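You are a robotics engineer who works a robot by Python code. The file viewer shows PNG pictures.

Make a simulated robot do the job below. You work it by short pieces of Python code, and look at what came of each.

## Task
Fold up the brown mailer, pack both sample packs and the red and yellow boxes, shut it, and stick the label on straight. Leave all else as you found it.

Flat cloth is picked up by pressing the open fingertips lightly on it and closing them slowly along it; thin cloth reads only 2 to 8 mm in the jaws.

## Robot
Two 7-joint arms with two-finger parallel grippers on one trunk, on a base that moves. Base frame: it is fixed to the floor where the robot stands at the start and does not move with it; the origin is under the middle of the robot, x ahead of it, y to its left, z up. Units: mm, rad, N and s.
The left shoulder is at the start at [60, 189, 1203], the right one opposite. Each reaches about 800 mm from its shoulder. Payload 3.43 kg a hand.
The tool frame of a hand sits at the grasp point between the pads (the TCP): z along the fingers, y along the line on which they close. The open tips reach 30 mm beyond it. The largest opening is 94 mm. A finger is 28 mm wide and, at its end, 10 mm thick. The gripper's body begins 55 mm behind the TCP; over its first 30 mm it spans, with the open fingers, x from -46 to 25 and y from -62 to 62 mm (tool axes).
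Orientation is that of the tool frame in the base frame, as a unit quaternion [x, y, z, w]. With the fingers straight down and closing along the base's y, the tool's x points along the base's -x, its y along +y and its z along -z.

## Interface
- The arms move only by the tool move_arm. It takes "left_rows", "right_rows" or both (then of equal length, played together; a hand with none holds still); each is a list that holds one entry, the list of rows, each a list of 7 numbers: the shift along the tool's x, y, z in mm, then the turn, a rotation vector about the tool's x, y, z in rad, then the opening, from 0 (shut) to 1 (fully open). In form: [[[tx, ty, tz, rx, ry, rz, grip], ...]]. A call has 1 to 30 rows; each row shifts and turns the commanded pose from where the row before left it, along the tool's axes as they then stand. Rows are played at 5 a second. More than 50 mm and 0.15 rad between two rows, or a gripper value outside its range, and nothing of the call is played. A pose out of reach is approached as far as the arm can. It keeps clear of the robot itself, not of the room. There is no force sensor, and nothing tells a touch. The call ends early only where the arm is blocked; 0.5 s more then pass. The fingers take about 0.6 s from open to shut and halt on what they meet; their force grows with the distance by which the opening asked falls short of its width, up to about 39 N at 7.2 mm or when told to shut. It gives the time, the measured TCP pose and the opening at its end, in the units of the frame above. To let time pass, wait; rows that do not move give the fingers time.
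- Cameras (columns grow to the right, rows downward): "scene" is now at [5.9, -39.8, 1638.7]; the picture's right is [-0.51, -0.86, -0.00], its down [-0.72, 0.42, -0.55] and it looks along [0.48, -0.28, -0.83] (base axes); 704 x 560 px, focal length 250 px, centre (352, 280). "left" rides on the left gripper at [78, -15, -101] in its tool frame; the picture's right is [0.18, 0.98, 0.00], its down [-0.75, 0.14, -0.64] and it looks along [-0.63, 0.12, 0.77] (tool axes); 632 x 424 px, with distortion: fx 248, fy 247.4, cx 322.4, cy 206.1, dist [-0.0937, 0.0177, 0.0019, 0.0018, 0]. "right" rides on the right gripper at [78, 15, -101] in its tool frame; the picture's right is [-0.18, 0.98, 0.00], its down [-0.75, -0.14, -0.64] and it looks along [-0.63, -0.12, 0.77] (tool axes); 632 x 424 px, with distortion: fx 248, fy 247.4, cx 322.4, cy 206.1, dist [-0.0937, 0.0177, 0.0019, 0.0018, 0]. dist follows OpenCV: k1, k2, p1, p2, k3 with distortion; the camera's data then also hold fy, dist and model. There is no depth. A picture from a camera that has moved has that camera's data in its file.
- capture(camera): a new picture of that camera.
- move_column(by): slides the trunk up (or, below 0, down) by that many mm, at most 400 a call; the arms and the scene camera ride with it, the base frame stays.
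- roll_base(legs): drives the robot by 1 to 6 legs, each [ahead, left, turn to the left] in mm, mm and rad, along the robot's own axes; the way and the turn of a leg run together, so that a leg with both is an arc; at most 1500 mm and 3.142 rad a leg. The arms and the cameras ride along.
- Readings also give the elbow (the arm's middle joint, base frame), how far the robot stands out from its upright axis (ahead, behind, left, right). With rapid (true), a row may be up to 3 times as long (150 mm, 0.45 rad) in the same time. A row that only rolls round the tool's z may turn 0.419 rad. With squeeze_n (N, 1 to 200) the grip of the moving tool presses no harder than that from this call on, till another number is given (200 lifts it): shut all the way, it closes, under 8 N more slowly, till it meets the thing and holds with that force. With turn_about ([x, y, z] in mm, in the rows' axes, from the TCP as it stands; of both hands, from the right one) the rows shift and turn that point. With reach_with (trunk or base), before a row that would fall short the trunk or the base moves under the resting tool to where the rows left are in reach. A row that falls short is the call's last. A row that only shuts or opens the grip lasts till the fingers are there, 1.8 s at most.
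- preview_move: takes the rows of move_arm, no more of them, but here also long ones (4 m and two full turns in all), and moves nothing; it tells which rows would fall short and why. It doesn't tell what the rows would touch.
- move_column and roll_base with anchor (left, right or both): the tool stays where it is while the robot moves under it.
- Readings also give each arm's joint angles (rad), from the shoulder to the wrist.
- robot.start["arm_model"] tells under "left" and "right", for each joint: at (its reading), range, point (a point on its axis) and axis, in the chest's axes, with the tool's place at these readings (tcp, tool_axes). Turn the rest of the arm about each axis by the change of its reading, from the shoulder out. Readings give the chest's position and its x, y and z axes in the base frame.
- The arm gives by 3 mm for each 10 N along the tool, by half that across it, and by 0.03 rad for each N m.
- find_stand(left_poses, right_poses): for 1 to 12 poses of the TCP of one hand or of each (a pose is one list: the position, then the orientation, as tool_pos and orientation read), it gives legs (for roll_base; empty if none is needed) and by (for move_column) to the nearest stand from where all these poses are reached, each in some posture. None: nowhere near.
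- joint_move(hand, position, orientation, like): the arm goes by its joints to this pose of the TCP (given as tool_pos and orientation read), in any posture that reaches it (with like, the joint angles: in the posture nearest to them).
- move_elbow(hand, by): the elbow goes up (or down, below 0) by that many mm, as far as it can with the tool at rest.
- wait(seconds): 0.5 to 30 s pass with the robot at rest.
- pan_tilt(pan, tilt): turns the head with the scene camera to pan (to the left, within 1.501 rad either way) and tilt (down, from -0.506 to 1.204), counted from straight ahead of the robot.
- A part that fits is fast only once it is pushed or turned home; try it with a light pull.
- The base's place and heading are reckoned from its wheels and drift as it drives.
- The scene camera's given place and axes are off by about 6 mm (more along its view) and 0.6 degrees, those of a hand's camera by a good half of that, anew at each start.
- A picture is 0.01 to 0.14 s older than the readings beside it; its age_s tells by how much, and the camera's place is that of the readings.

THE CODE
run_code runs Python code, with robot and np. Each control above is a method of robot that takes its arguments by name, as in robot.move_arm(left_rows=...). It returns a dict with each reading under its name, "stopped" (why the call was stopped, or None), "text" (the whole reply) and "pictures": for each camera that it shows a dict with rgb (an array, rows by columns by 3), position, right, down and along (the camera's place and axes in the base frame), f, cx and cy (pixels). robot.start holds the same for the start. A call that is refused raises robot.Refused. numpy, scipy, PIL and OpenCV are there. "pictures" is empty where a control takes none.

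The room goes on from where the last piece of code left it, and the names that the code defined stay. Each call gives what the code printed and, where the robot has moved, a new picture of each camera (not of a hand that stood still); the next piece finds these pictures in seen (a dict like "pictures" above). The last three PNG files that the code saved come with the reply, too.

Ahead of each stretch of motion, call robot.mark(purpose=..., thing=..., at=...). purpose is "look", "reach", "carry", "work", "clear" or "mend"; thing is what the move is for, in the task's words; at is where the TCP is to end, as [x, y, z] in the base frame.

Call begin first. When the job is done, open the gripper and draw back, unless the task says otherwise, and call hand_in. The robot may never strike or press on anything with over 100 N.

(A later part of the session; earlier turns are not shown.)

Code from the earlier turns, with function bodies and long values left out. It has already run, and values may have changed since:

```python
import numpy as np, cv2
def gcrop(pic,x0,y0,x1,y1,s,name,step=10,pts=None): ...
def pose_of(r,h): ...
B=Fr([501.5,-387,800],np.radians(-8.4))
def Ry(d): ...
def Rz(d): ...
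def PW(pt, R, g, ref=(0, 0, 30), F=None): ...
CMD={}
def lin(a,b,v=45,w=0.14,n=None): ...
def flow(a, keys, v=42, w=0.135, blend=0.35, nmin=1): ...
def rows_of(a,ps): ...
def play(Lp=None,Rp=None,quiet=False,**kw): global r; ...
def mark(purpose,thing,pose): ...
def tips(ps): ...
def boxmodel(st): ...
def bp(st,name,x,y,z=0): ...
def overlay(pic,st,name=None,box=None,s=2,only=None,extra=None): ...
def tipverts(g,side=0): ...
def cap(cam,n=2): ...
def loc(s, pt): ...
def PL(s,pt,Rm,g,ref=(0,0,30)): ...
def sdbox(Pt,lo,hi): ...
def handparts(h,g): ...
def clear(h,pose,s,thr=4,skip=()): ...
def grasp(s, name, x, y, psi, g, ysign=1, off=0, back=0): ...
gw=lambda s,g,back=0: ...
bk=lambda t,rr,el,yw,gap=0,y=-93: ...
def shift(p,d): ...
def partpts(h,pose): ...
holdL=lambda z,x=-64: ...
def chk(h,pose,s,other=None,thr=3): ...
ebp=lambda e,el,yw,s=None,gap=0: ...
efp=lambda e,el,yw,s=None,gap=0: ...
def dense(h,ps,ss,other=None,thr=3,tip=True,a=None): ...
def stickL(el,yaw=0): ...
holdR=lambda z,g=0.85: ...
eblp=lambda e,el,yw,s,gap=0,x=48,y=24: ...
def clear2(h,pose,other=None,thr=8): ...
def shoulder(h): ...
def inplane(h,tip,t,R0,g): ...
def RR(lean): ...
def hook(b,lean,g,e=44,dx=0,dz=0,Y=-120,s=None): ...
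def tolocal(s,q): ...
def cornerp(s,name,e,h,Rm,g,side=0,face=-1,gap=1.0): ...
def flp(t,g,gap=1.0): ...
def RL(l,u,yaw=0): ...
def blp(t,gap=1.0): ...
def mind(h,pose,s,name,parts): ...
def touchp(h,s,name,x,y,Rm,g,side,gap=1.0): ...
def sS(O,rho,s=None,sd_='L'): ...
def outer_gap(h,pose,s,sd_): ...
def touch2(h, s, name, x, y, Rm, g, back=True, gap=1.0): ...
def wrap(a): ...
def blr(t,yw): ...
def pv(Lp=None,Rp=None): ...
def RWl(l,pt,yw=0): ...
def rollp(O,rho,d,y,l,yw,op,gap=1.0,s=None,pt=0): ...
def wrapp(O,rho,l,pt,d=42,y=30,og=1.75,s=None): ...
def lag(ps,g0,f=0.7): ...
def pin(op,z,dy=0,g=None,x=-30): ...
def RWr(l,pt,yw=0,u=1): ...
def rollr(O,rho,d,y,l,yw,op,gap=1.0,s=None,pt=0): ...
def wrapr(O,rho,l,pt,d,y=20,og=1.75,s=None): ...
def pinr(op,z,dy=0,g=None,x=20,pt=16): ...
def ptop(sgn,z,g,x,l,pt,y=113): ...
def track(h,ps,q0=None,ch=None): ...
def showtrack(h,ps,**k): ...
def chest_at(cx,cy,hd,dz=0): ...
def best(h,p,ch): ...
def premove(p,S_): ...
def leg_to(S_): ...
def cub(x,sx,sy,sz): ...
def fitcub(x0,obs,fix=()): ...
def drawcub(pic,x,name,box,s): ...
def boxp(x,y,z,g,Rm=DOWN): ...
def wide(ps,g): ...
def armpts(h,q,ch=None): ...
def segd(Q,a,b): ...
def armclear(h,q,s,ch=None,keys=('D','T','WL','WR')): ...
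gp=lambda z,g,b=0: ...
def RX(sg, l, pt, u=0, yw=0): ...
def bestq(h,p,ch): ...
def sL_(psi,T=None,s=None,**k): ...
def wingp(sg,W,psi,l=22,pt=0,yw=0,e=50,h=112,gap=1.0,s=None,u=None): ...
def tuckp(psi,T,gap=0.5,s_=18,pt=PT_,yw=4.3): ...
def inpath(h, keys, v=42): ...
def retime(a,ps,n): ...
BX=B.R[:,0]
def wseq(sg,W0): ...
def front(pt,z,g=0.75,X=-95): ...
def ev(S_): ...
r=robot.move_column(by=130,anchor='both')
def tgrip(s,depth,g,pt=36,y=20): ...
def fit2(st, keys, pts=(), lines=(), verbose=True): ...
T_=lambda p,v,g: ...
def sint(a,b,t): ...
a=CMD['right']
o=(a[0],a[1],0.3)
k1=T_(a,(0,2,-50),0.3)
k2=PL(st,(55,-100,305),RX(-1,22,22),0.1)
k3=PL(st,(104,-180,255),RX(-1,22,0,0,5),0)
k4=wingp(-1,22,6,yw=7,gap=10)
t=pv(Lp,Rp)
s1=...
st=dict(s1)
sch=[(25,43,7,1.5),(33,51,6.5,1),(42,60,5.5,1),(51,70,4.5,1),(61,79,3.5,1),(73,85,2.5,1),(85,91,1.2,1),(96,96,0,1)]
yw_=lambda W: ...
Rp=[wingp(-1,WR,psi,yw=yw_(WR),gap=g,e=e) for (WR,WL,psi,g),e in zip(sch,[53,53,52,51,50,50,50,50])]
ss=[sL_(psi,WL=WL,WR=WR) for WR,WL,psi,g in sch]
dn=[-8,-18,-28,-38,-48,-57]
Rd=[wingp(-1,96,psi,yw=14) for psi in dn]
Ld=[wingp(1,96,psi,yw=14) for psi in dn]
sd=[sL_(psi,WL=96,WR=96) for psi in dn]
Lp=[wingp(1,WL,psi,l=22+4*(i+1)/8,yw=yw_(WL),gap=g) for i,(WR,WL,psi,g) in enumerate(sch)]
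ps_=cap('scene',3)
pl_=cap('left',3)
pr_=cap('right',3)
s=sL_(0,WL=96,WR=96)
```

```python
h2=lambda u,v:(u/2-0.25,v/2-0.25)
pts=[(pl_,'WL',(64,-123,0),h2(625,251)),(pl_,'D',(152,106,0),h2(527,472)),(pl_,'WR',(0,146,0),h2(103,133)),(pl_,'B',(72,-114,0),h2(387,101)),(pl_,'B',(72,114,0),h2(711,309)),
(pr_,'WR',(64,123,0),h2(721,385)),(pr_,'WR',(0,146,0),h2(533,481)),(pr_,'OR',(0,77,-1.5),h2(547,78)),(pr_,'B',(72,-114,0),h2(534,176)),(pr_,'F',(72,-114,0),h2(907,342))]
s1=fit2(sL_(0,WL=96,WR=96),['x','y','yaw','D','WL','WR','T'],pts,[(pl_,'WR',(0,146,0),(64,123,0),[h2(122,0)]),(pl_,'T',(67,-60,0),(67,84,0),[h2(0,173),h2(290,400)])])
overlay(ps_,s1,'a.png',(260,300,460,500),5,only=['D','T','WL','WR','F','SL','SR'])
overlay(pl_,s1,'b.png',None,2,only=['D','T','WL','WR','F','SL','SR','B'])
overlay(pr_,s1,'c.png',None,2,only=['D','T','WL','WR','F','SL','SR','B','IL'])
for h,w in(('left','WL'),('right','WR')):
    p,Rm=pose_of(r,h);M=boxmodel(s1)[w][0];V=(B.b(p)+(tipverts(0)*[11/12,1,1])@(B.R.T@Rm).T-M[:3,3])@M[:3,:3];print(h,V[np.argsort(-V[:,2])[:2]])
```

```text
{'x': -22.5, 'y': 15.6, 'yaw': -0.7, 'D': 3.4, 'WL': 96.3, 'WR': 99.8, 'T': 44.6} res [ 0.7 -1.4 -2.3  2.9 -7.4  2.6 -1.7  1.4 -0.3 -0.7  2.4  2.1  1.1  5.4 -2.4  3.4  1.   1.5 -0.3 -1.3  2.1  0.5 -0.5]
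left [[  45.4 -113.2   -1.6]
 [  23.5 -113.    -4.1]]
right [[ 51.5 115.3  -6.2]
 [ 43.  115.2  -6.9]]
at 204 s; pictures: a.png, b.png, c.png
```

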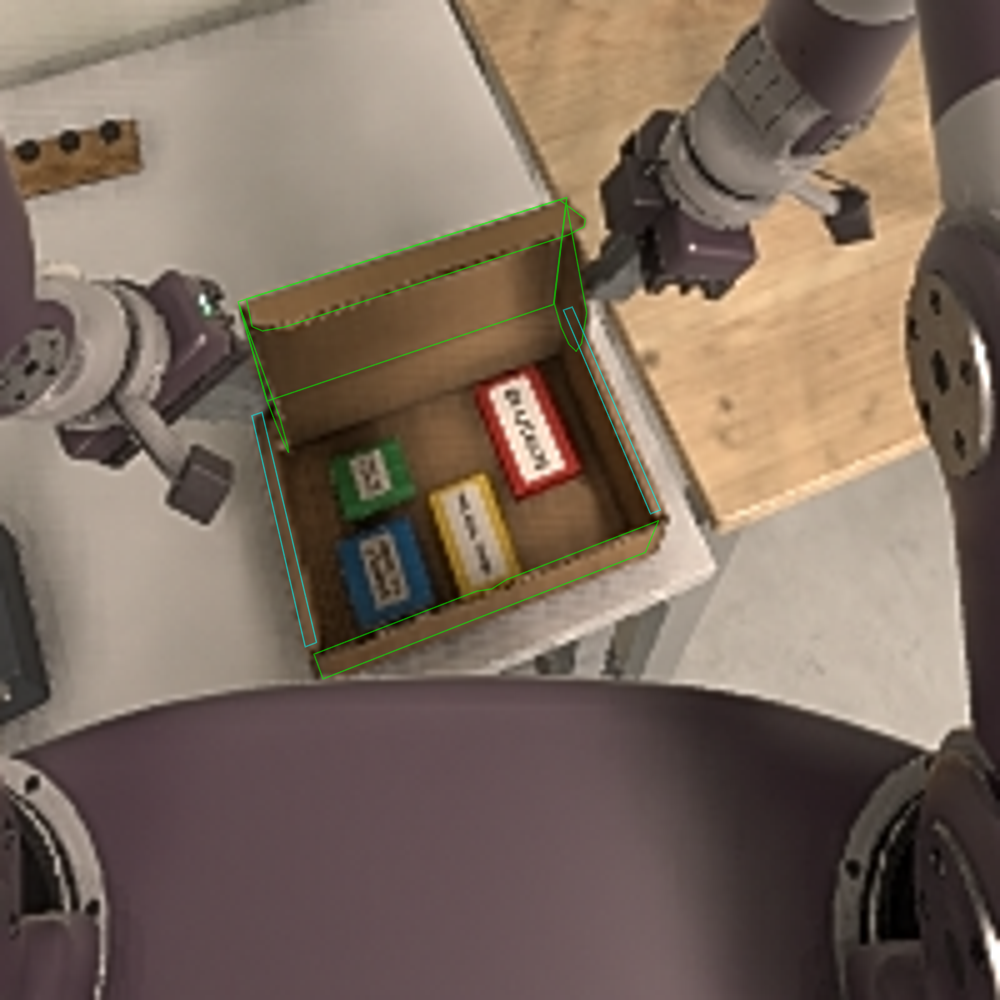

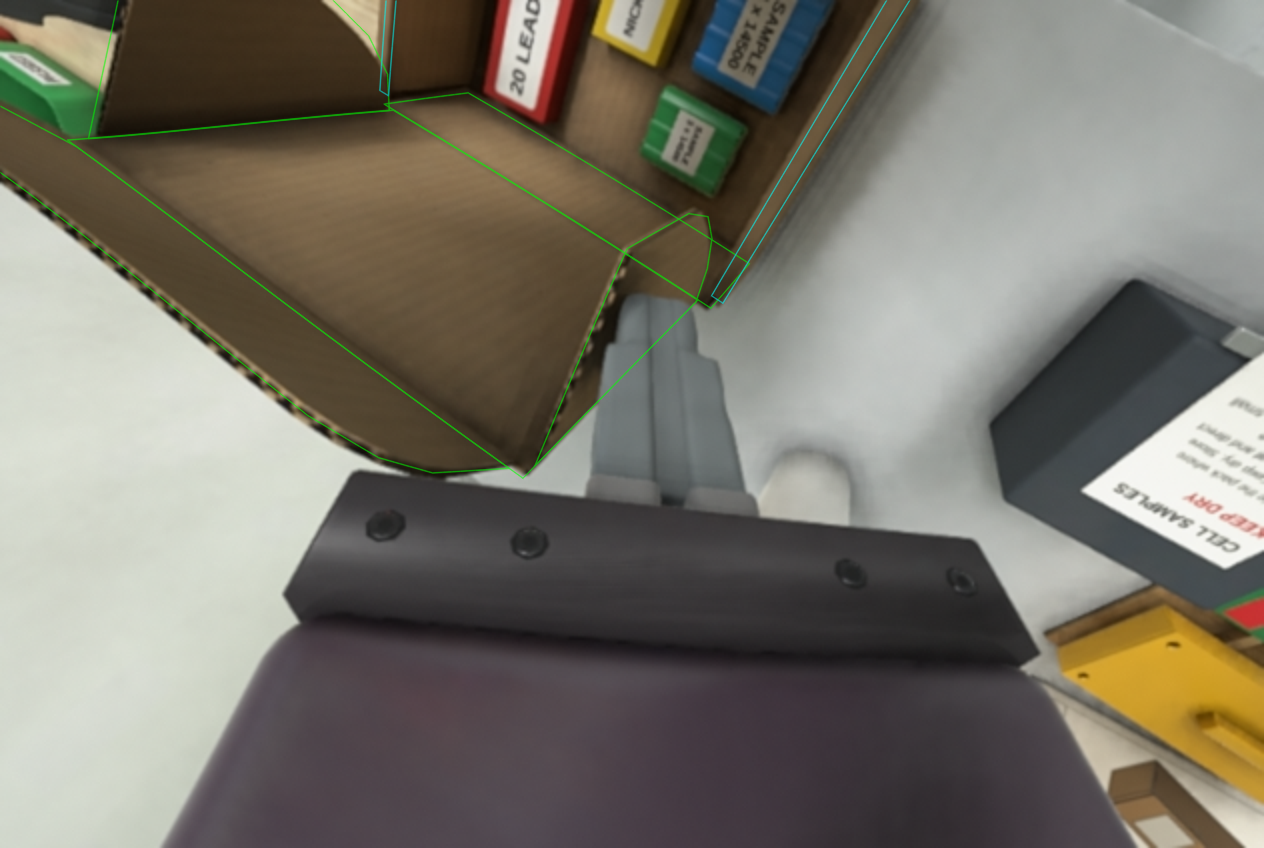

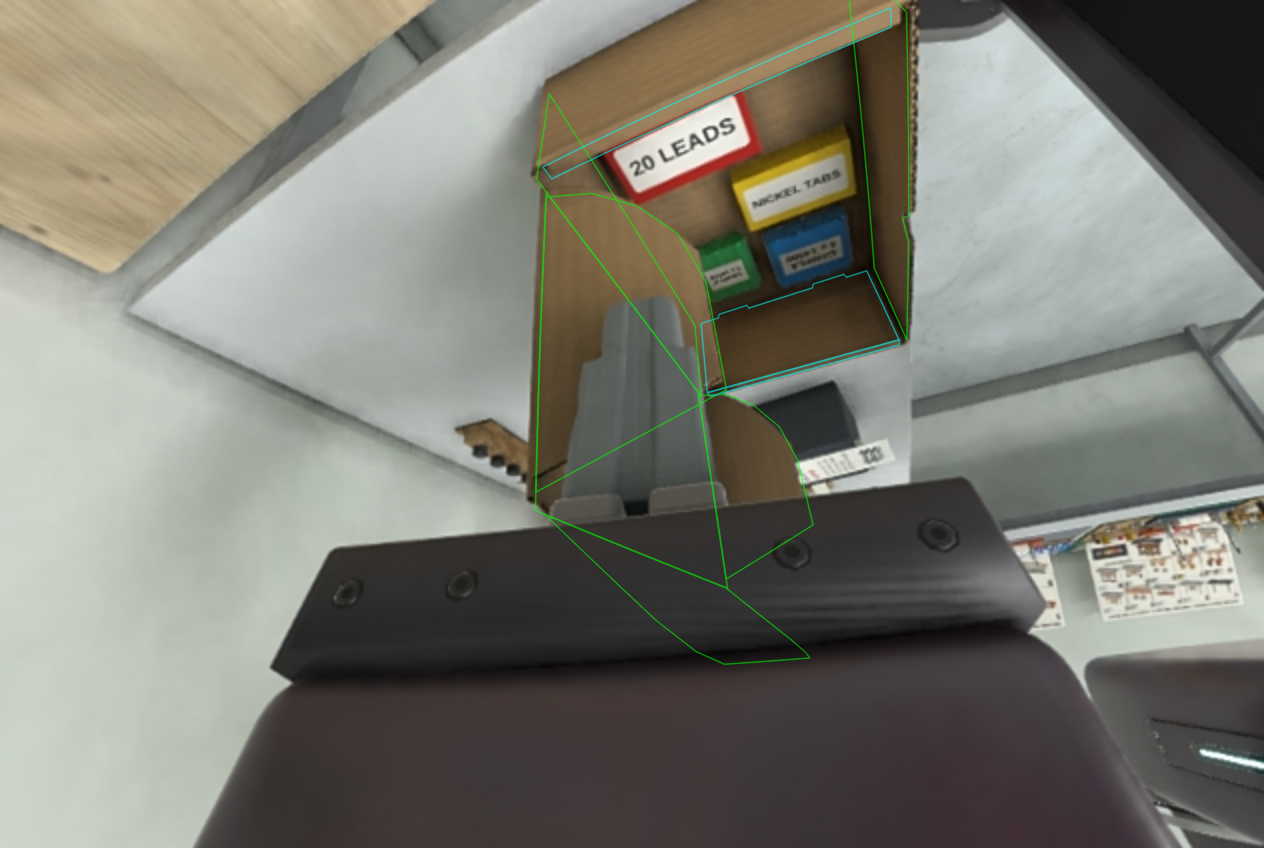

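```python
st=dict(s1,x=-23,y=15.4,yaw=-1.0,WL=97,WR=97)
psi0=90-st['B']-st['D']
def arcp(h,w,e,hh,psi):
    d=B.R@(bp(sL_(psi),w,e,hh,0)-bp(sL_(psi0),w,e,hh,0));c=CMD[h];return (c[0]+d,c[1],0)
dn=[-7,-16,-25,-34,-43,-51,-57]
Ld=[arcp('left','WL',45,-113,p) for p in dn];Rd=[arcp('right','WR',49,114,p) for p in dn];sd=[sL_(p) for p in dn]
print('L');dense('left',Ld,sd,Rd,thr=6,tip=False)
print('R');dense('right',Rd,sd,Ld,thr=6,tip=False)
print(np.c_[tips(Ld),tips(Rd)]);t=pv(Ld,Rd);print(t)
print(clear('left',Ld[-1],sd[-1],14),clear('right',Rd[-1],sd[-1],14))
```

```text
L
 row 5 {'WL/fin-': 6.0}
 row 6 {'WL/fin-': 6.0}
R
 row 6 {'WR/fin+': 6.0}
[[   9.6  127.7  176.6   -3.7 -100.2  175.8]
 [  -6.4  127.9  166.2  -19.7  -99.9  164.8]
 [ -20.5  128.2  153.5  -33.8  -99.7  151.4]
 [ -32.5  128.4  138.6  -45.6  -99.5  135.9]
 [ -42.   128.6  122.1  -54.9  -99.3  118.8]
 [ -48.2  128.7  106.3  -60.8  -99.2  102.5]
 [ -51.4  128.7   94.   -63.6  -99.1   89.9]]
every row is in reach
['D/fin- 12', 'WL/tip+ 9', 'WL/tip- 0', 'WL/fin- 6'] ['WR/tip+ 2', 'WR/tip- 4', 'WR/fin+ 6', 'WR/fin- 9', 'OR/tip+ 12', 'OR/tip- 13', 'SR/tip+ 12', 'SR/tip- 13']
at 204 s; pictures: scene
```

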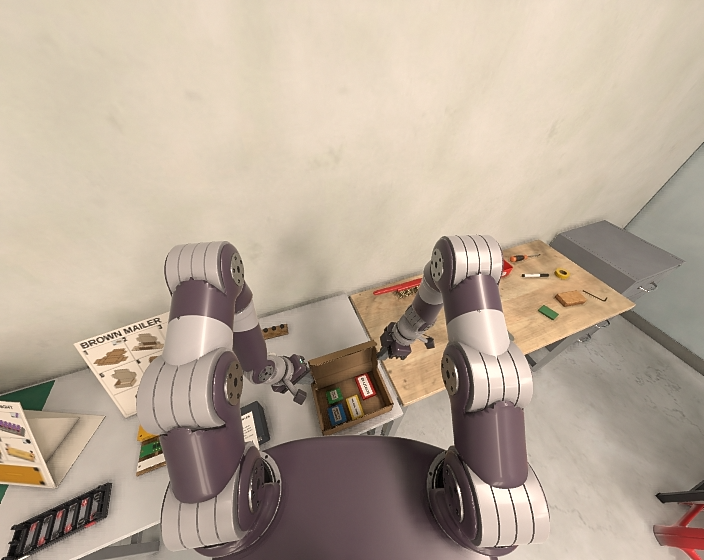

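```python
bias=[1.5,3,4,5,5,5,5]
Ld=[(p[0]+BX*b,p[1],0) for p,b in zip(Ld,bias)];Rd=[(p[0]+BX*b,p[1],0) for p,b in zip(Rd,bias)]
mark('work','lid of the mailer',Rd[-1])
play(Ld,Rd)
ps_=cap('scene',3);pl_=cap('left',3);pr_=cap('right',3)
s=sL_(-57,x=-18)
overlay(ps_,s,'a.png',(260,300,460,500),5,only=['D','T','WL','WR','F','SL','SR'])
overlay(pl_,s,'b.png',None,2,only=['D','T','WL','WR','F','SL','SR','B'])
overlay(pr_,s,'c.png',None,2,only=['D','T','WL','WR','F','SL','SR','B','IL'])
```

```text
left tip [-45.5 128.9  94.4] err [ 0.8 -0.   0.5] rot [ 0.5 -0.1  0.1] w 0.0 q [0.042, 0.871, 0.681, 2.182, -0.497, -0.895, 0.895]
right tip [-59.2 -98.5  91.2] err [-0.7  0.6  1.3] rot [ 0.2 -0.3 -0.1] w 0.0 q [0.024, 0.96, 0.325, 2.007, -1.295, -0.401, -0.405]
t 206.5 chest z 1280.3 stopped None
at 207 s; pictures: scene, right, left, a.png, b.png, c.png
```

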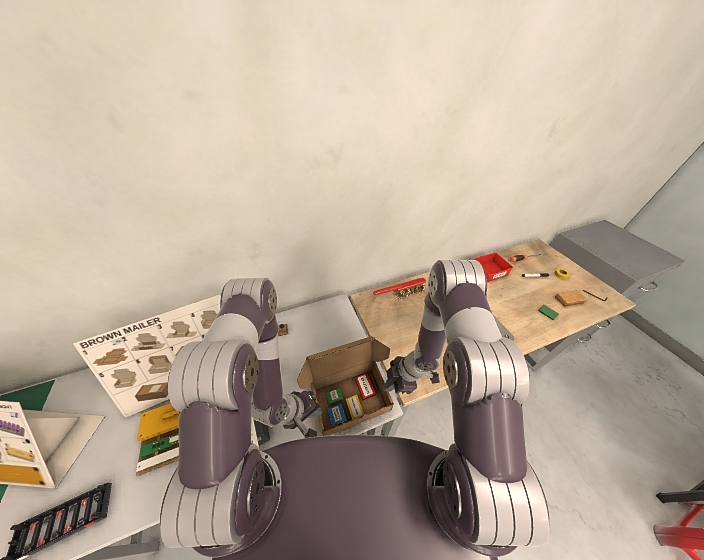

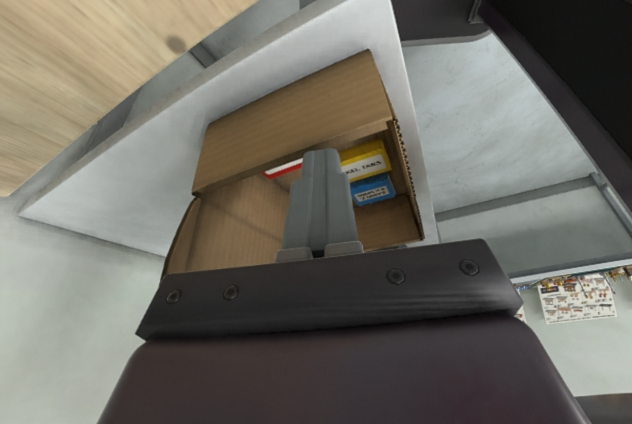

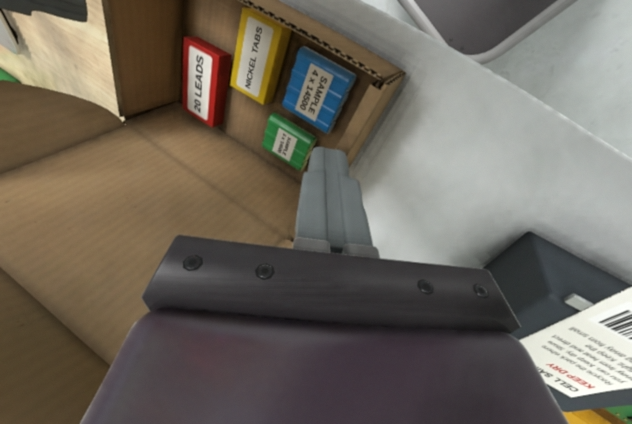

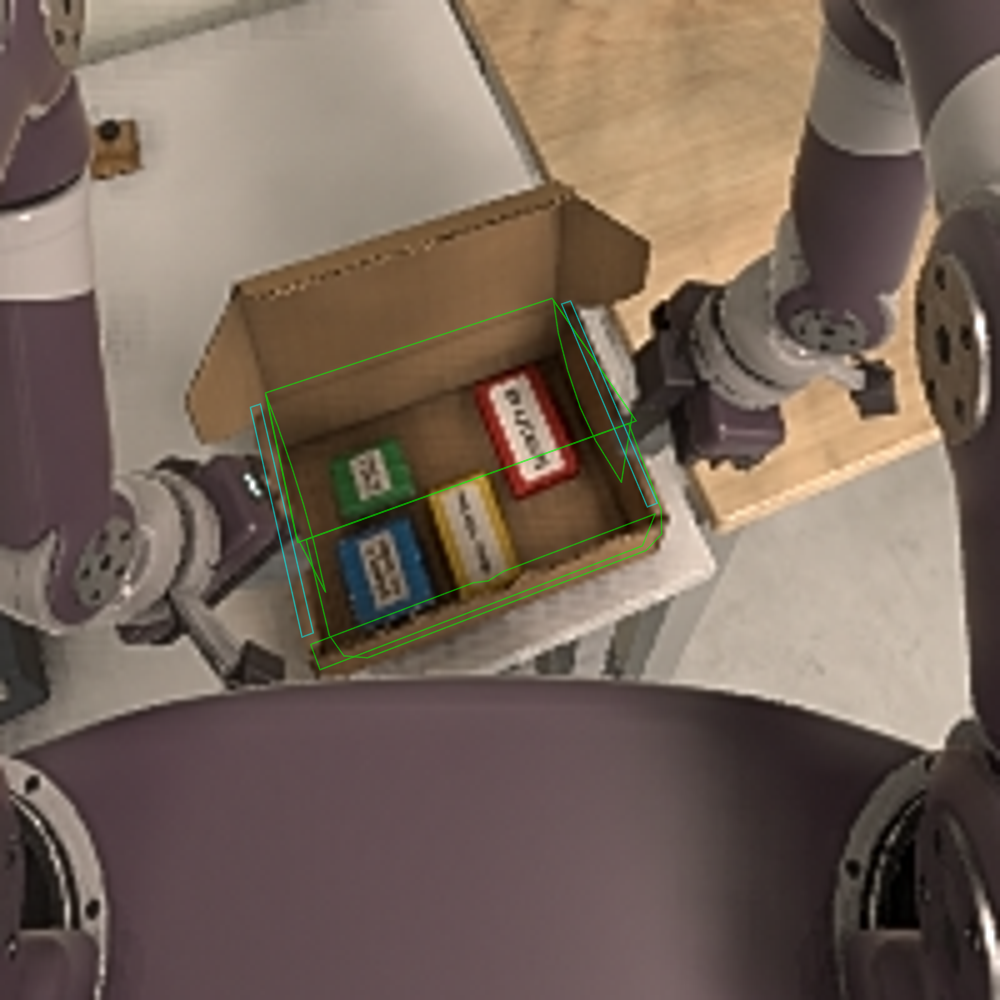

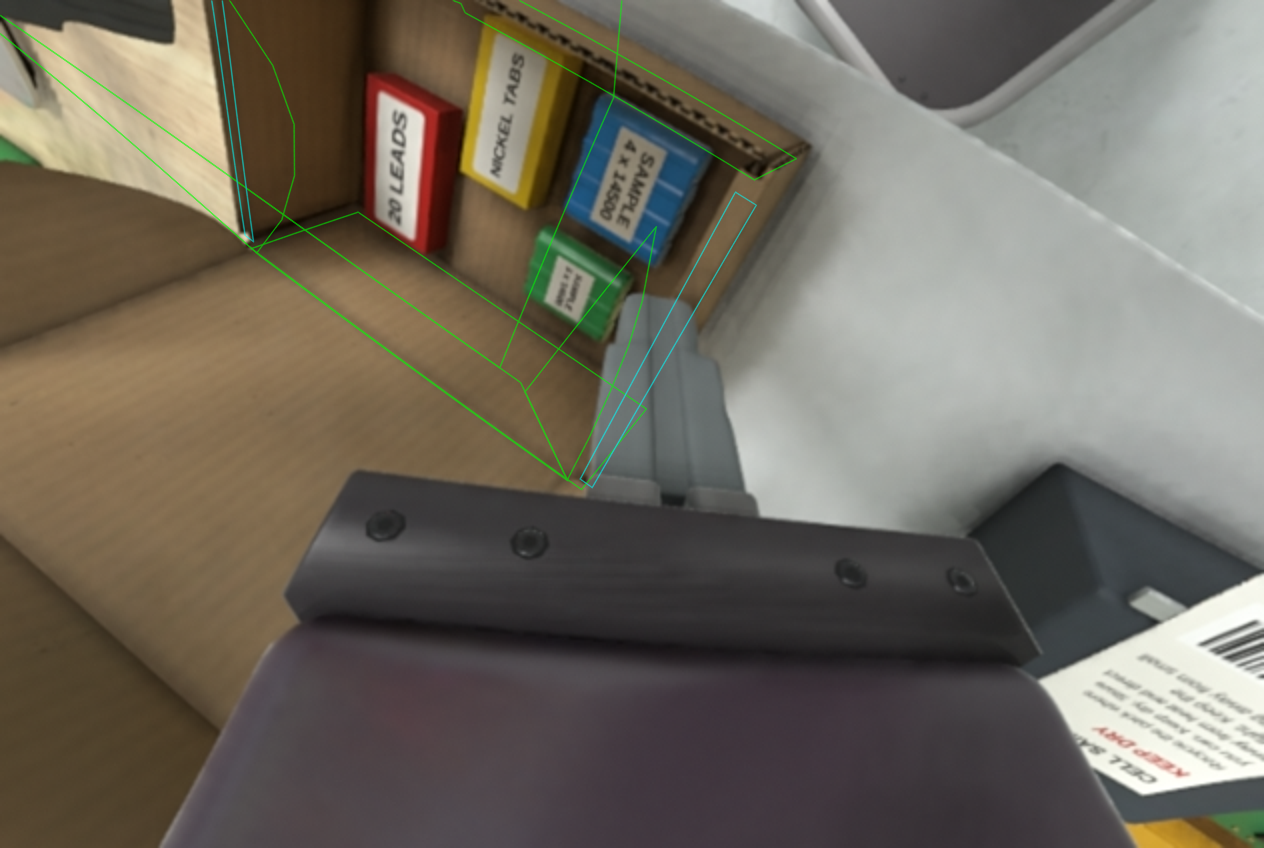

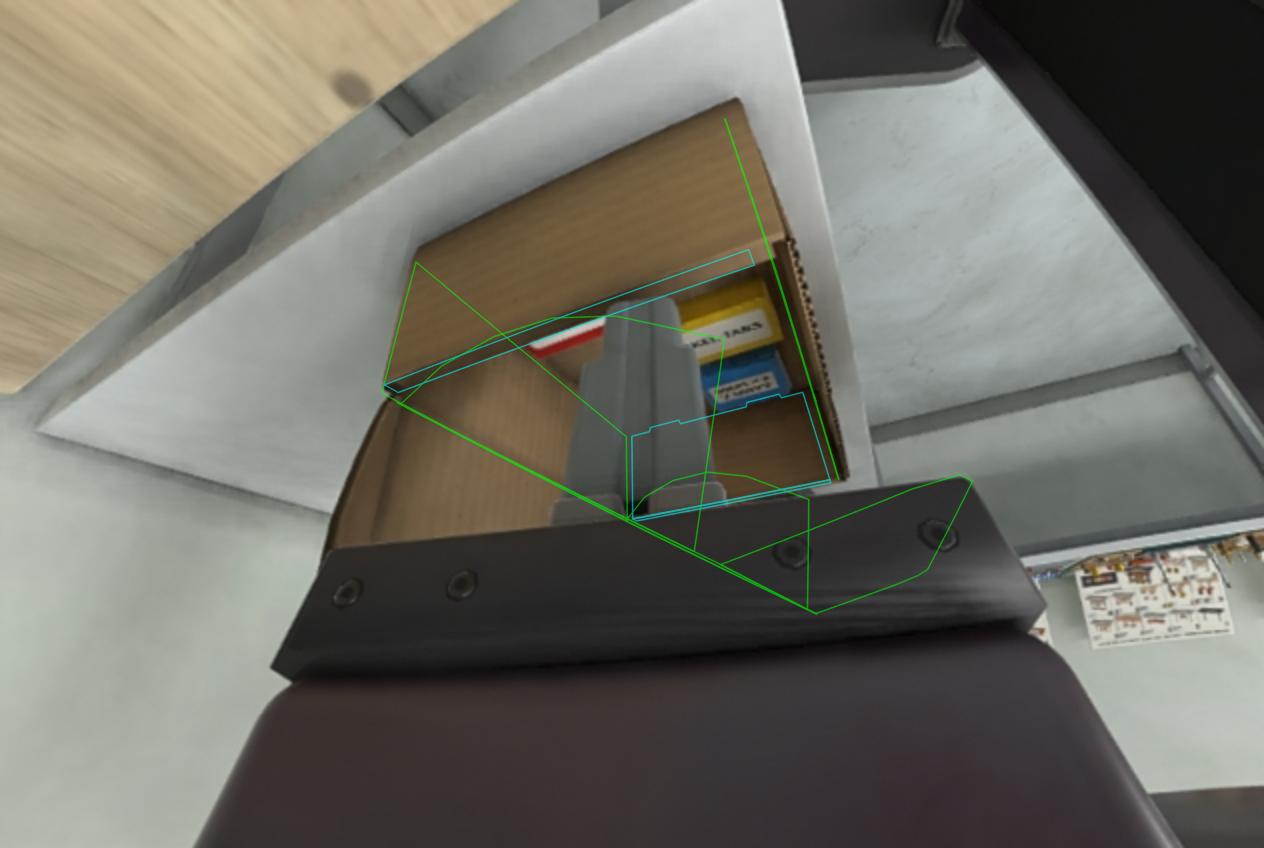

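```python
gcrop(ps_,290,325,400,440,10,'a.png',10)
h5=lambda u,v:(260+u/5-0.4,300+v/5-0.4)
pts=[(ps_,'D',(152,106,0),h5(234,289)),(ps_,'WL',(64,-123,0),h5(186,403)),(ps_,'WR',(64,123,0),h5(648,243)),(ps_,'D',(152,-106,0),h5(563,188)),
(pl_,'B',(72,-114,0),h2(243,240)),(pl_,'F',(72,-114,0),h2(760,170)),(pl_,'OL',(0,77,-1.5),h2(809,147)),
(pr_,'OR',(0,77,-1.5),h2(418,247)),(pr_,'OR',(0,-77,-1.5),h2(737,97)),(pr_,'B',(72,-114,0),h2(386,386)),(pr_,'F',(72,114,0),h2(790,240)),(pr_,'F',(72,-114,0),h2(846,479))]
lines=[(pl_,'D',(152,-106,0),(152,106,0),[h2(0,535),h2(218,730)]),(pl_,'D',(0,-106,0),(152,-106,0),[h2(0,348)]),(pl_,'WR',(22,10,0),(57,50,0),[h2(60,168)])]
s1=fit2(sL_(4,WL=45,WR=45),['x','y','yaw','D','WL','WR'],pts,lines)
overlay(pl_,s1,'b.png',None,2,only=['D','T','WL','WR','F','SL','SR','B','OL'])
overlay(pr_,s1,'c.png',None,2,only=['D','T','WL','WR','F','SL','SR','B','IL','OR'])
```

```text
{'x': -23.3, 'y': 14.1, 'yaw': -1.5, 'D': -4.0, 'WL': 51.8, 'WR': 44.6} res [ 0.1 -3.9  1.  -3.   0.7 -1.7 -0.7 -3.1  2.  -1.7 -0.2 -3.3  2.   3.1 -2.7 -0.1  0.2 -0.5  1.   0.2 -0.   1.5 -0.7 -0.9 -4.8 -5.2  1.  -1.4]
at 207 s; pictures: a.png, b.png, c.png
```

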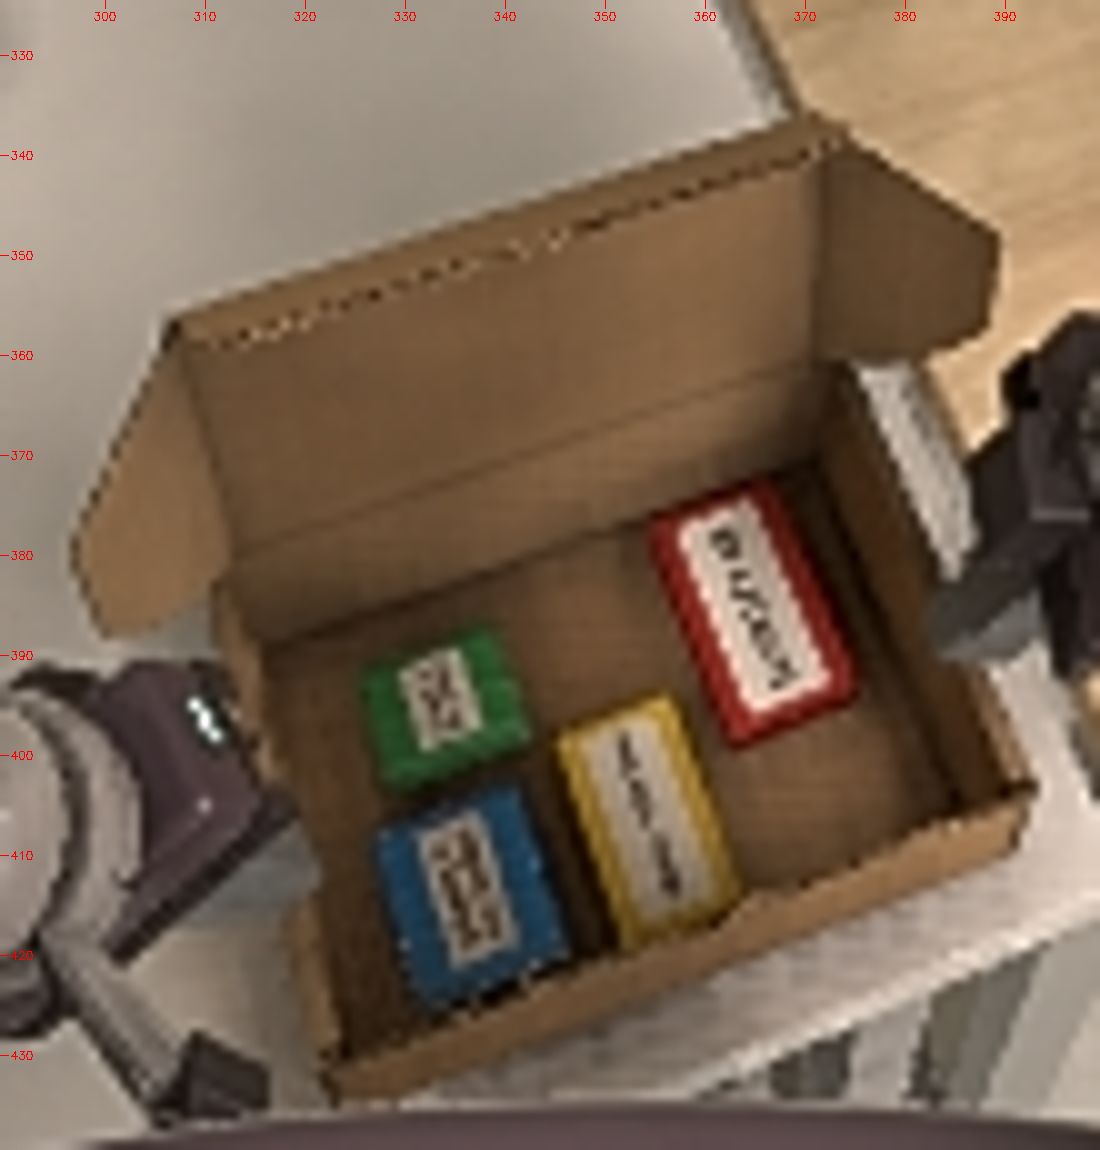

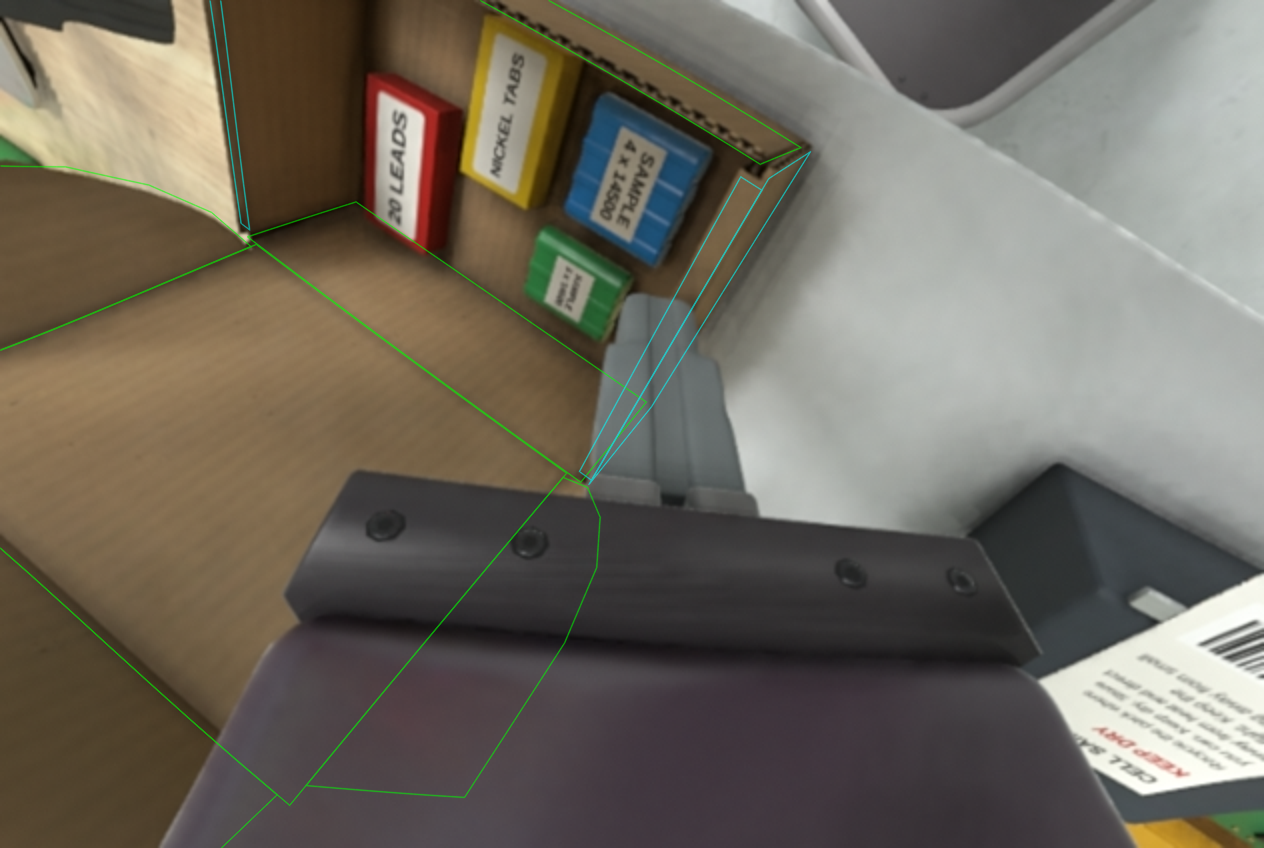

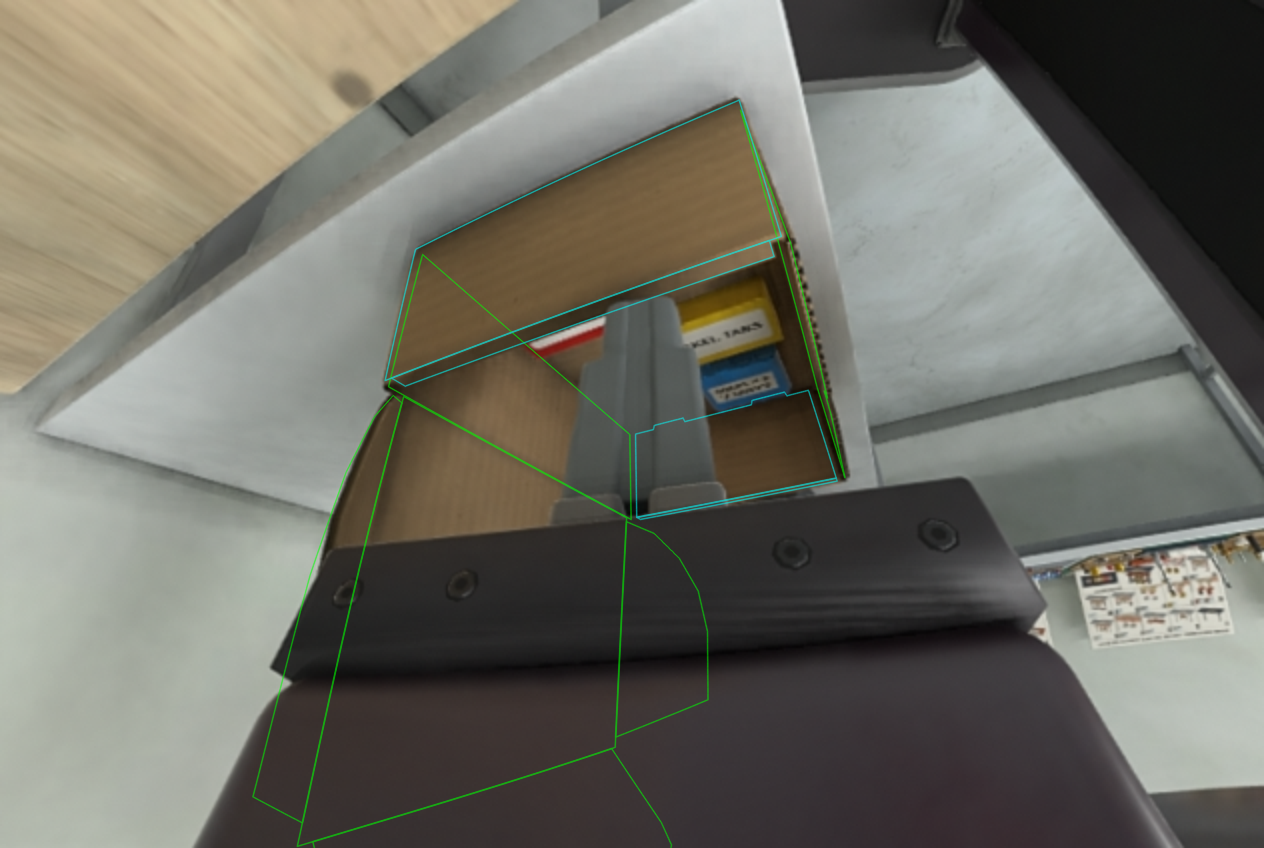

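```python
st=dict(s1,x=-23.2,y=14.6,yaw=-1.5,D=-2.5,WL=47,WR=46,T=44.5)
def drv(s,eo=46,ho=112,et=16,pt=0,g=1.0,gw=1.0,gt=1.0,Rm=None,verbose=False):
    # left hand: outer finger on the left wing at (eo,ho), inner finger on the tuck flap et from its crease
    Po=bp(s,'WL',eo,-ho,-2.5);Pi=bp(s,'T',et,0,-2.5);Y=Rz(s['yaw'])@[0,1,0]
    if Rm is None:
        d=Po-Pi;d=d-Y*(d@Y);c=d+Y*np.sqrt((94*g)**2-d@d);c/=np.linalg.norm(c)
        z=Rz(s['yaw'])@Ry(-pt)@np.array([0,0,-1.]);z=z-c*(z@c);z/=np.linalg.norm(z)
        Rm=np.c_[np.cross(c,z),c,z]
    p=cornerp(s,'WL',eo,-ho,Rz(-s['yaw'])@Rm,g,1,gap=gw)
    if gt is not None:
        n=-boxmodel(s)['T'][0][:3,2];t=25.
        for _ in range(30):
            d=min(mind('left',shift(p,n*t),s,k,['tip-','fin-']) for k in('T','D'))-gt
            if d<0.1: break
            t-=max(0.1,d*0.9)
        p=shift(p,n*t)
    if verbose:
        Rb=B.R.T@p[1]
        for nm,sd_ in(('WL',1),('T',-1)):
            M=boxmodel(s)[nm][0];V=(B.b(p[0])+(tipverts(g,sd_)*[11/12,1,1])@Rb.T-M[:3,3])@M[:3,:3];print('   ',nm,V[np.argmax(V[:,2])],end='')
        print(' axis',np.round(-Rb[:,2],2),'lean %.0f'%np.degrees(np.arcsin(-Rb[2,1])))
    return p
for pt in(0,-15):
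  ps=[]
  for psi,T,eo,ho in((1,45,46,112),(-8,48,46,113),(-17,51,47,115),(-26,52,48,117),(-35,52,50,120),(-45,52,52,124)):
    s=sL_(psi,T,WL=96,WR=96);p=drv(s,eo,ho,16,pt,verbose=True);ps.append(p)
    print(psi,clear('left',p,s,9),bestq('left',p,None))
```

```text
WL [  46.  -112.    -2.5]    T [16.  35.2 -2.5] axis [-0.2  0.5  0.8] lean 34
1 ['WL/tip+ 2', 'T/tip- 1']  A 0.38(j4 2.0 j5 2.4 j6 0.58 j7 -1.5) B 0.50(j4 2.1 j5 -0.7 j6 -0.61 j7 1.5)
    WL [  46.  -113.    -2.5]    T [16.  33.7 -2.5] axis [-0.2  0.6  0.8] lean 37
-8 ['WL/tip+ 2', 'T/tip- 1']  A 0.31(j4 1.9 j5 2.2 j6 0.63 j7 -1.5) B 0.48(j4 2.1 j5 -0.8 j6 -0.70 j7 1.4)
    WL [  47.1 -115.1   -2.5]    T [16.2 31.9 -2.5] axis [-0.1  0.6  0.8] lean 38
-17 ['D/tip- 7', 'WL/tip+ 1', 'T/tip- 1']  A 0.29(j4 1.9 j5 2.1 j6 0.67 j7 -1.6) B 0.50(j4 2.1 j5 -0.9 j6 -0.74 j7 1.4)
    WL [  49.8 -118.4   -2.5]    T [18.2 30.6 -2.5] axis [-0.1  0.6  0.8] lean 38
-26 ['D/tip- 5', 'WL/tip+ 1', 'T/tip- 1']  A 0.26(j4 1.9 j5 2.1 j6 0.70 j7 -1.7) B 0.54(j4 2.0 j5 -1.0 j6 -0.76 j7 1.3)
    WL [  58.  -126.2   -2.5]    T [26.1 28.9 -2.5] axis [-0.   0.6  0.8] lean 38
-35 ['D/tip- 4', 'WL/tip+ 1', 'T/tip- 2']  A 0.25(j4 1.8 j5 2.1 j6 0.71 j7 -1.7) B 0.55(j4 2.0 j5 -0.9 j6 -0.79 j7 1.2)
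    WL [  49.4 -122.    -2.5]    T [12.8 28.6 -2.5] axis [0.  0.6 0.8] lean 37
-45 ['WL/tip+ 1', 'T/tip- 2']  A 0.21(j4 1.8 j5 2.1 j6 0.75 j7 -1.9) B 0.53(j4 2.0 j5 -0.9 j6 -0.84 j7 1.1)
    WL [  46.  -112.1   -2.5]    T [16.1 35.2 -2.5] axis [0.  0.6 0.8] lean 34
1 ['D/tip- 9', 'WL/tip+ 2', 'T/tip- 1']  A 0.31(j4 1.9 j5 1.6 j6 0.65 j7 -1.0) B 0.64(j4 1.9 j5 -1.6 j6 -0.65 j7 2.2)
    WL [  47.4 -114.3   -2.5]    T [17.8 33.5 -2.5] axis [0.1 0.6 0.8] lean 37
-8 ['D/tip- 7', 'WL/tip+ 1', 'T/tip- 2']  A 0.25(j4 1.9 j5 1.6 j6 0.71 j7 -1.1) B 0.66(j4 1.9 j5 -1.6 j6 -0.71 j7 2.1)
    WL [  39.5 -112.4   -2.4]    T [30.3 31.2 -2.5] axis [0.2 0.6 0.8] lean 38
-17 ['D/tip- 9', 'WL/tip+ 1', 'T/tip- 1']  A 0.24(j4 2.0 j5 1.6 j6 0.72 j7 -1.3) B 0.63(j4 1.9 j5 -1.6 j6 -0.72 j7 1.9)
    WL [  47.3 -116.5   -2.5]    T [15.2 30.9 -2.5] axis [0.2 0.6 0.7] lean 38
-26 ['WL/tip+ 1', 'T/tip- 1']  A 0.24(j4 2.1 j5 1.6 j6 0.72 j7 -1.4) B 0.67(j4 1.9 j5 -1.7 j6 -0.73 j7 1.9)
    WL [  49.9 -119.9   -2.5]    T [15.9 29.8 -2.5] axis [0.3 0.6 0.7] lean 38
-35 ['WL/tip+ 2', 'T/tip- 1']  A 0.25(j4 2.0 j5 1.6 j6 0.71 j7 -1.4) B 0.70(j4 1.9 j5 -1.7 j6 -0.72 j7 1.8)
    WL [  52.  -124.    -2.5]    T [16.  28.4 -2.5] axis [0.3 0.6 0.8] lean 37
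-45 ['WL/tip+ 1', 'T/tip- 1']  A 0.27(j4 2.0 j5 1.6 j6 0.69 j7 -1.5) B 0.67(j4 1.9 j5 -1.6 j6 -0.69 j7 1.7)
at 207 s; pictures: none, as the robot has not moved
```

```python
S96=lambda psi,T=45:sL_(psi,T,WL=96,WR=96)
d0=drv(S96(1));R0=B.R.T@d0[1]
def lsq(W,psi,gw=1.0): return drv(sL_(psi,45,WL=W),gw=gw,gt=None,Rm=R0)
lpre=lsq(47,5,8)
Lo=lambda pt,g,Rm=None:PW(loc(st,pt),R0 if Rm is None else Rm,g,(0,47*g,30))
print(tolocal(st,B.b(lpre[0]+lpre[1]@[0,47,30])))
al=CMD['left'];ar=CMD['right']
Rmid=B.R.T@lin(al,lpre,n=2)[0][1]
Lp=flow(al,[Lo((-15,180,150),0.2,Rmid),Lo((35,215,192),0.8),Lo((76,190,192),1.0),lpre],v=36)
rpre=wingp(-1,46,5,yw=14,gap=8,e=46)
print(tolocal(st,tips([rpre])[0]))
Rp=flow(ar,[PL(st,(-10,-165,140),RX(-1,22,0,0,14),0),PL(st,(50,-186,182),RX(-1,22,0,0,14),0),PL(st,(72,-172,185),RX(-1,22,0,0,14),0),rpre],v=32)
n=max(len(Lp),len(Rp));Lp=retime(al,Lp,n);Rp=retime(ar,Rp,n)
for s in(sL_(3,WL=52),sL_(7,WL=43,WR=43)):
    print('L');dense('left',Lp,s,Rp,thr=9)
    print('L early');dense('left',[(p[0],p[1],Lp[min(i+1,n-1)][2]) for i,p in enumerate(Lp)],s,Rp,thr=9)
    print('R');dense('right',Rp,s,Lp,thr=9)
print(pv(Lp,Rp));showtrack('left',Lp);showtrack('right',Rp)
```

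```text
[ 72.2 149.4 188.1]
[  68.8 -156.7  183.7]
L
L early
 row 3 {'WL/tip-': 4.0}
R
L
 row 3 {'WL/tip-': 8.0}
 row 7 {'WL/tip+': 2.0}
L early
 row 3 {'WL/tip-': 7.0}
 row 7 {'WL/tip+': 2.0}
R
 row 7 {'WR/tip+': 2.0}
left hand would fall short: row 3 (row 3: the arm would meet the robot's body; short by 21.0 mm and 0.035 rad; another posture of the arm reaches the last pose; with reach_with the robot looks for a place from which the rows are in reach)
[-40. 151. 118.] 0.08 [ 0.2   0.76  0.74  2.22 -0.58 -0.88  0.85]
[-34. 174. 141.] 0.16 [ 0.38  0.65  0.77  2.26 -0.68 -0.83  0.83]
[-20. 189. 164.] 0.31 [ 0.49  0.56  0.74  2.3  -0.79 -0.77  0.89]
[  4. 195. 188.] 0.54 [ 0.53  0.48  0.68  2.32 -0.91 -0.72  1.05]
[ 29. 197. 208.] 0.76 [ 0.53  0.41  0.63  2.31 -1.01 -0.68  1.23]
[ 55. 183. 216.] 0.91 [ 0.45  0.39  0.61  2.26 -1.04 -0.64  1.38]
[ 72. 159. 217.] 0.99 [ 0.34  0.39  0.61  2.2  -1.01 -0.62  1.48]
[ 71. 127. 214.] 1.00 [ 0.2   0.35  0.69  2.15 -0.9  -0.62  1.51]
[ -52. -116.  106.] 0.00 [ 0.07  0.99  0.19  2.06 -1.47 -0.38 -0.27]
[ -45. -132.  122.] 0.00 [ 0.11  1.    0.07  2.11 -1.66 -0.38 -0.11]
[ -35. -146.  138.] 0.00 [ 0.14  0.96  0.07  2.08 -1.88 -0.39  0.1 ]
[ -20. -156.  152.] 0.00 [ 0.14  0.97 -0.03  2.07 -2.06 -0.43  0.29]
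[  -1. -163.  165.] 0.00 [ 0.14  0.88  0.12  1.92 -2.23 -0.48  0.48]
[  17. -167.  177.] 0.00 [ 0.12  0.86  0.12  1.85 -2.33 -0.53  0.61]
[  34. -161.  183.] 0.00 [ 0.09  0.82  0.2   1.76 -2.38 -0.56  0.71]
[  41. -144.  184.] 0.00 [ 0.04  0.82  0.2   1.76 -2.35 -0.55  0.73]
at 207 s; pictures: scene
```

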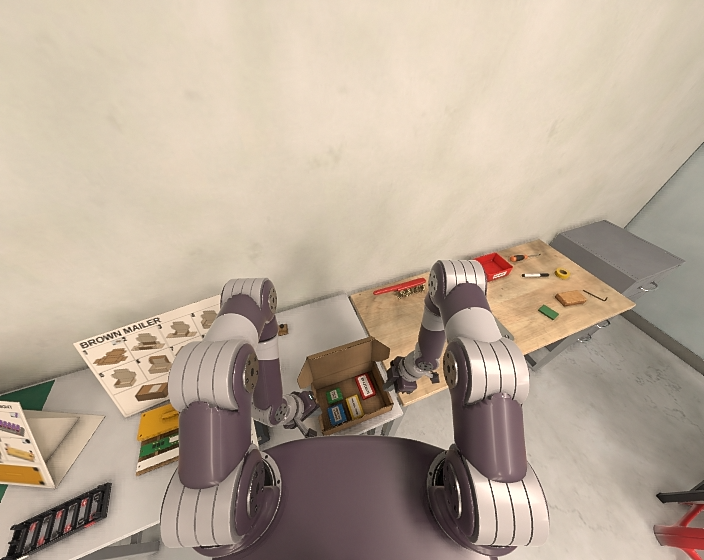

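```python
Rl=lambda l,pt,yw:Rz(st['yaw'])@RX(1,l,pt,1,yw)
Lp=flow(al,[Lo((20,172,125),0.0,Rl(25,-8,14)),Lo((68,192,178),0.6,Rl(31,-6,20)),Lo((80,180,192),1.0),lpre],v=36)
n=max(len(Lp),len(Rp));Lp=retime(al,Lp,n);Rp=retime(ar,Rp,n)
for s in(sL_(3,WL=52),sL_(7,WL=43,WR=43)):
    print('L');dense('left',Lp,s,Rp,thr=9)
    print('L early');dense('left',[(p[0],p[1],Lp[min(i+1,n-1)][2]) for i,p in enumerate(Lp)],s,Rp,thr=9)
print(pv(Lp,Rp));showtrack('left',Lp)
sq=[(50,4.5),(62,3.5),(74,2.5),(86,1.7),(96,1)]
Lq=[lsq(W,psi) for W,psi in sq];Rq=[wingp(-1,W,psi,yw=14,e=45) for W,psi in sq]
arc=[(-8,48,46,113,3),(-17,51,46,114,7),(-26,52,47,115,12),(-34,52,48,117,17),(-40,52,49,118,20)]
La=[drv(S96(psi,T),eo,ho,16,pt,verbose=True) for psi,T,eo,ho,pt in arc];Ra=[wingp(-1,96,x[0],yw=14,e=45) for x in arc]
print(pv(Lp+Lq+La,Rp+Rq+Ra))
```

```text
L
 row 0 {'WL/motor': 6.0}
 row 1 {'WL/body': 7.0}
 row 3 {'WL/tip-': 4.0}
 row 4 {'WL/tip-': 9.0}
L early
 row 0 {'WL/motor': 6.0}
 row 1 {'WL/body': 7.0}
 row 2 {'WL/tip-': 2.0}
 row 3 {'WL/tip-': -1.0, 'WL/fin-': 5.0}
 row 4 {'WL/tip-': 3.0}
 row 5 {'WL/tip-': 8.0, 'D/tip-': 9.0}
L
 row 2 {'WL/tip-': 8.0}
 row 3 {'WL/tip-': -4.0, 'WL/fin-': 4.0}
 row 4 {'WL/tip-': -3.0, 'WL/fin-': 8.0}
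 row 5 {'WL/tip-': 2.0}
 row 7 {'WL/tip+': 2.0}
L early
 row 2 {'WL/fin-': 6.0, 'WL/tip-': -2.0}
 row 3 {'WL/tip-': -6.0, 'WL/fin-': -2.0}
 row 4 {'WL/tip-': -5.0, 'WL/fin-': 8.0}
 row 5 {'WL/tip-': 2.0}
 row 6 {'T/tip-': 9.0}
 row 7 {'WL/tip+': 2.0}
every row is in reach
[-28. 151. 106.] 0.00 [ 0.21  0.82  0.62  2.17 -0.7  -0.72  0.93]
[ -9. 173. 119.] 0.00 [ 0.34  0.8   0.53  2.17 -0.96 -0.57  1.08]
[ 11. 184. 137.] 0.11 [ 0.41  0.77  0.44  2.19 -1.19 -0.51  1.28]
[ 33. 184. 163.] 0.34 [ 0.43  0.68  0.45  2.17 -1.34 -0.52  1.46]
[ 53. 180. 187.] 0.57 [ 0.44  0.6   0.44  2.18 -1.4  -0.55  1.59]
[ 67. 171. 204.] 0.78 [ 0.4   0.48  0.54  2.16 -1.28 -0.58  1.59]
[ 75. 155. 215.] 0.96 [ 0.33  0.36  0.66  2.13 -1.08 -0.6   1.56]
[ 71. 127. 214.] 1.00 [ 0.2   0.31  0.75  2.11 -0.93 -0.6   1.54]
    WL [  46.  -113.    -2.5]    T [16.  33.7 -2.5] axis [-0.3  0.5  0.8] lean 37
    WL [  46.  -114.    -2.5]    T [16.  32.3 -2.5] axis [-0.3  0.6  0.8] lean 38
    WL [  47.  -115.1   -2.5]    T [16.1 31.7 -2.5] axis [-0.3  0.6  0.8] lean 39
    WL [  48.1 -117.1   -2.5]    T [16.1 30.8 -2.5] axis [-0.4  0.6  0.7] lean 39
    WL [  49.1 -118.1   -2.5]    T [16.2 30.6 -2.5] axis [-0.4  0.6  0.7] lean 39
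left hand would fall short: row 16, 17, 18 (row 16: the arm would meet the robot's body; short by 3.0 mm and 0.017 rad; the last pose is in reach with the trunk moved by 100.0 mm; with reach_with the robot looks for a place from which the rows are in reach)
at 207 s; pictures: scene
```

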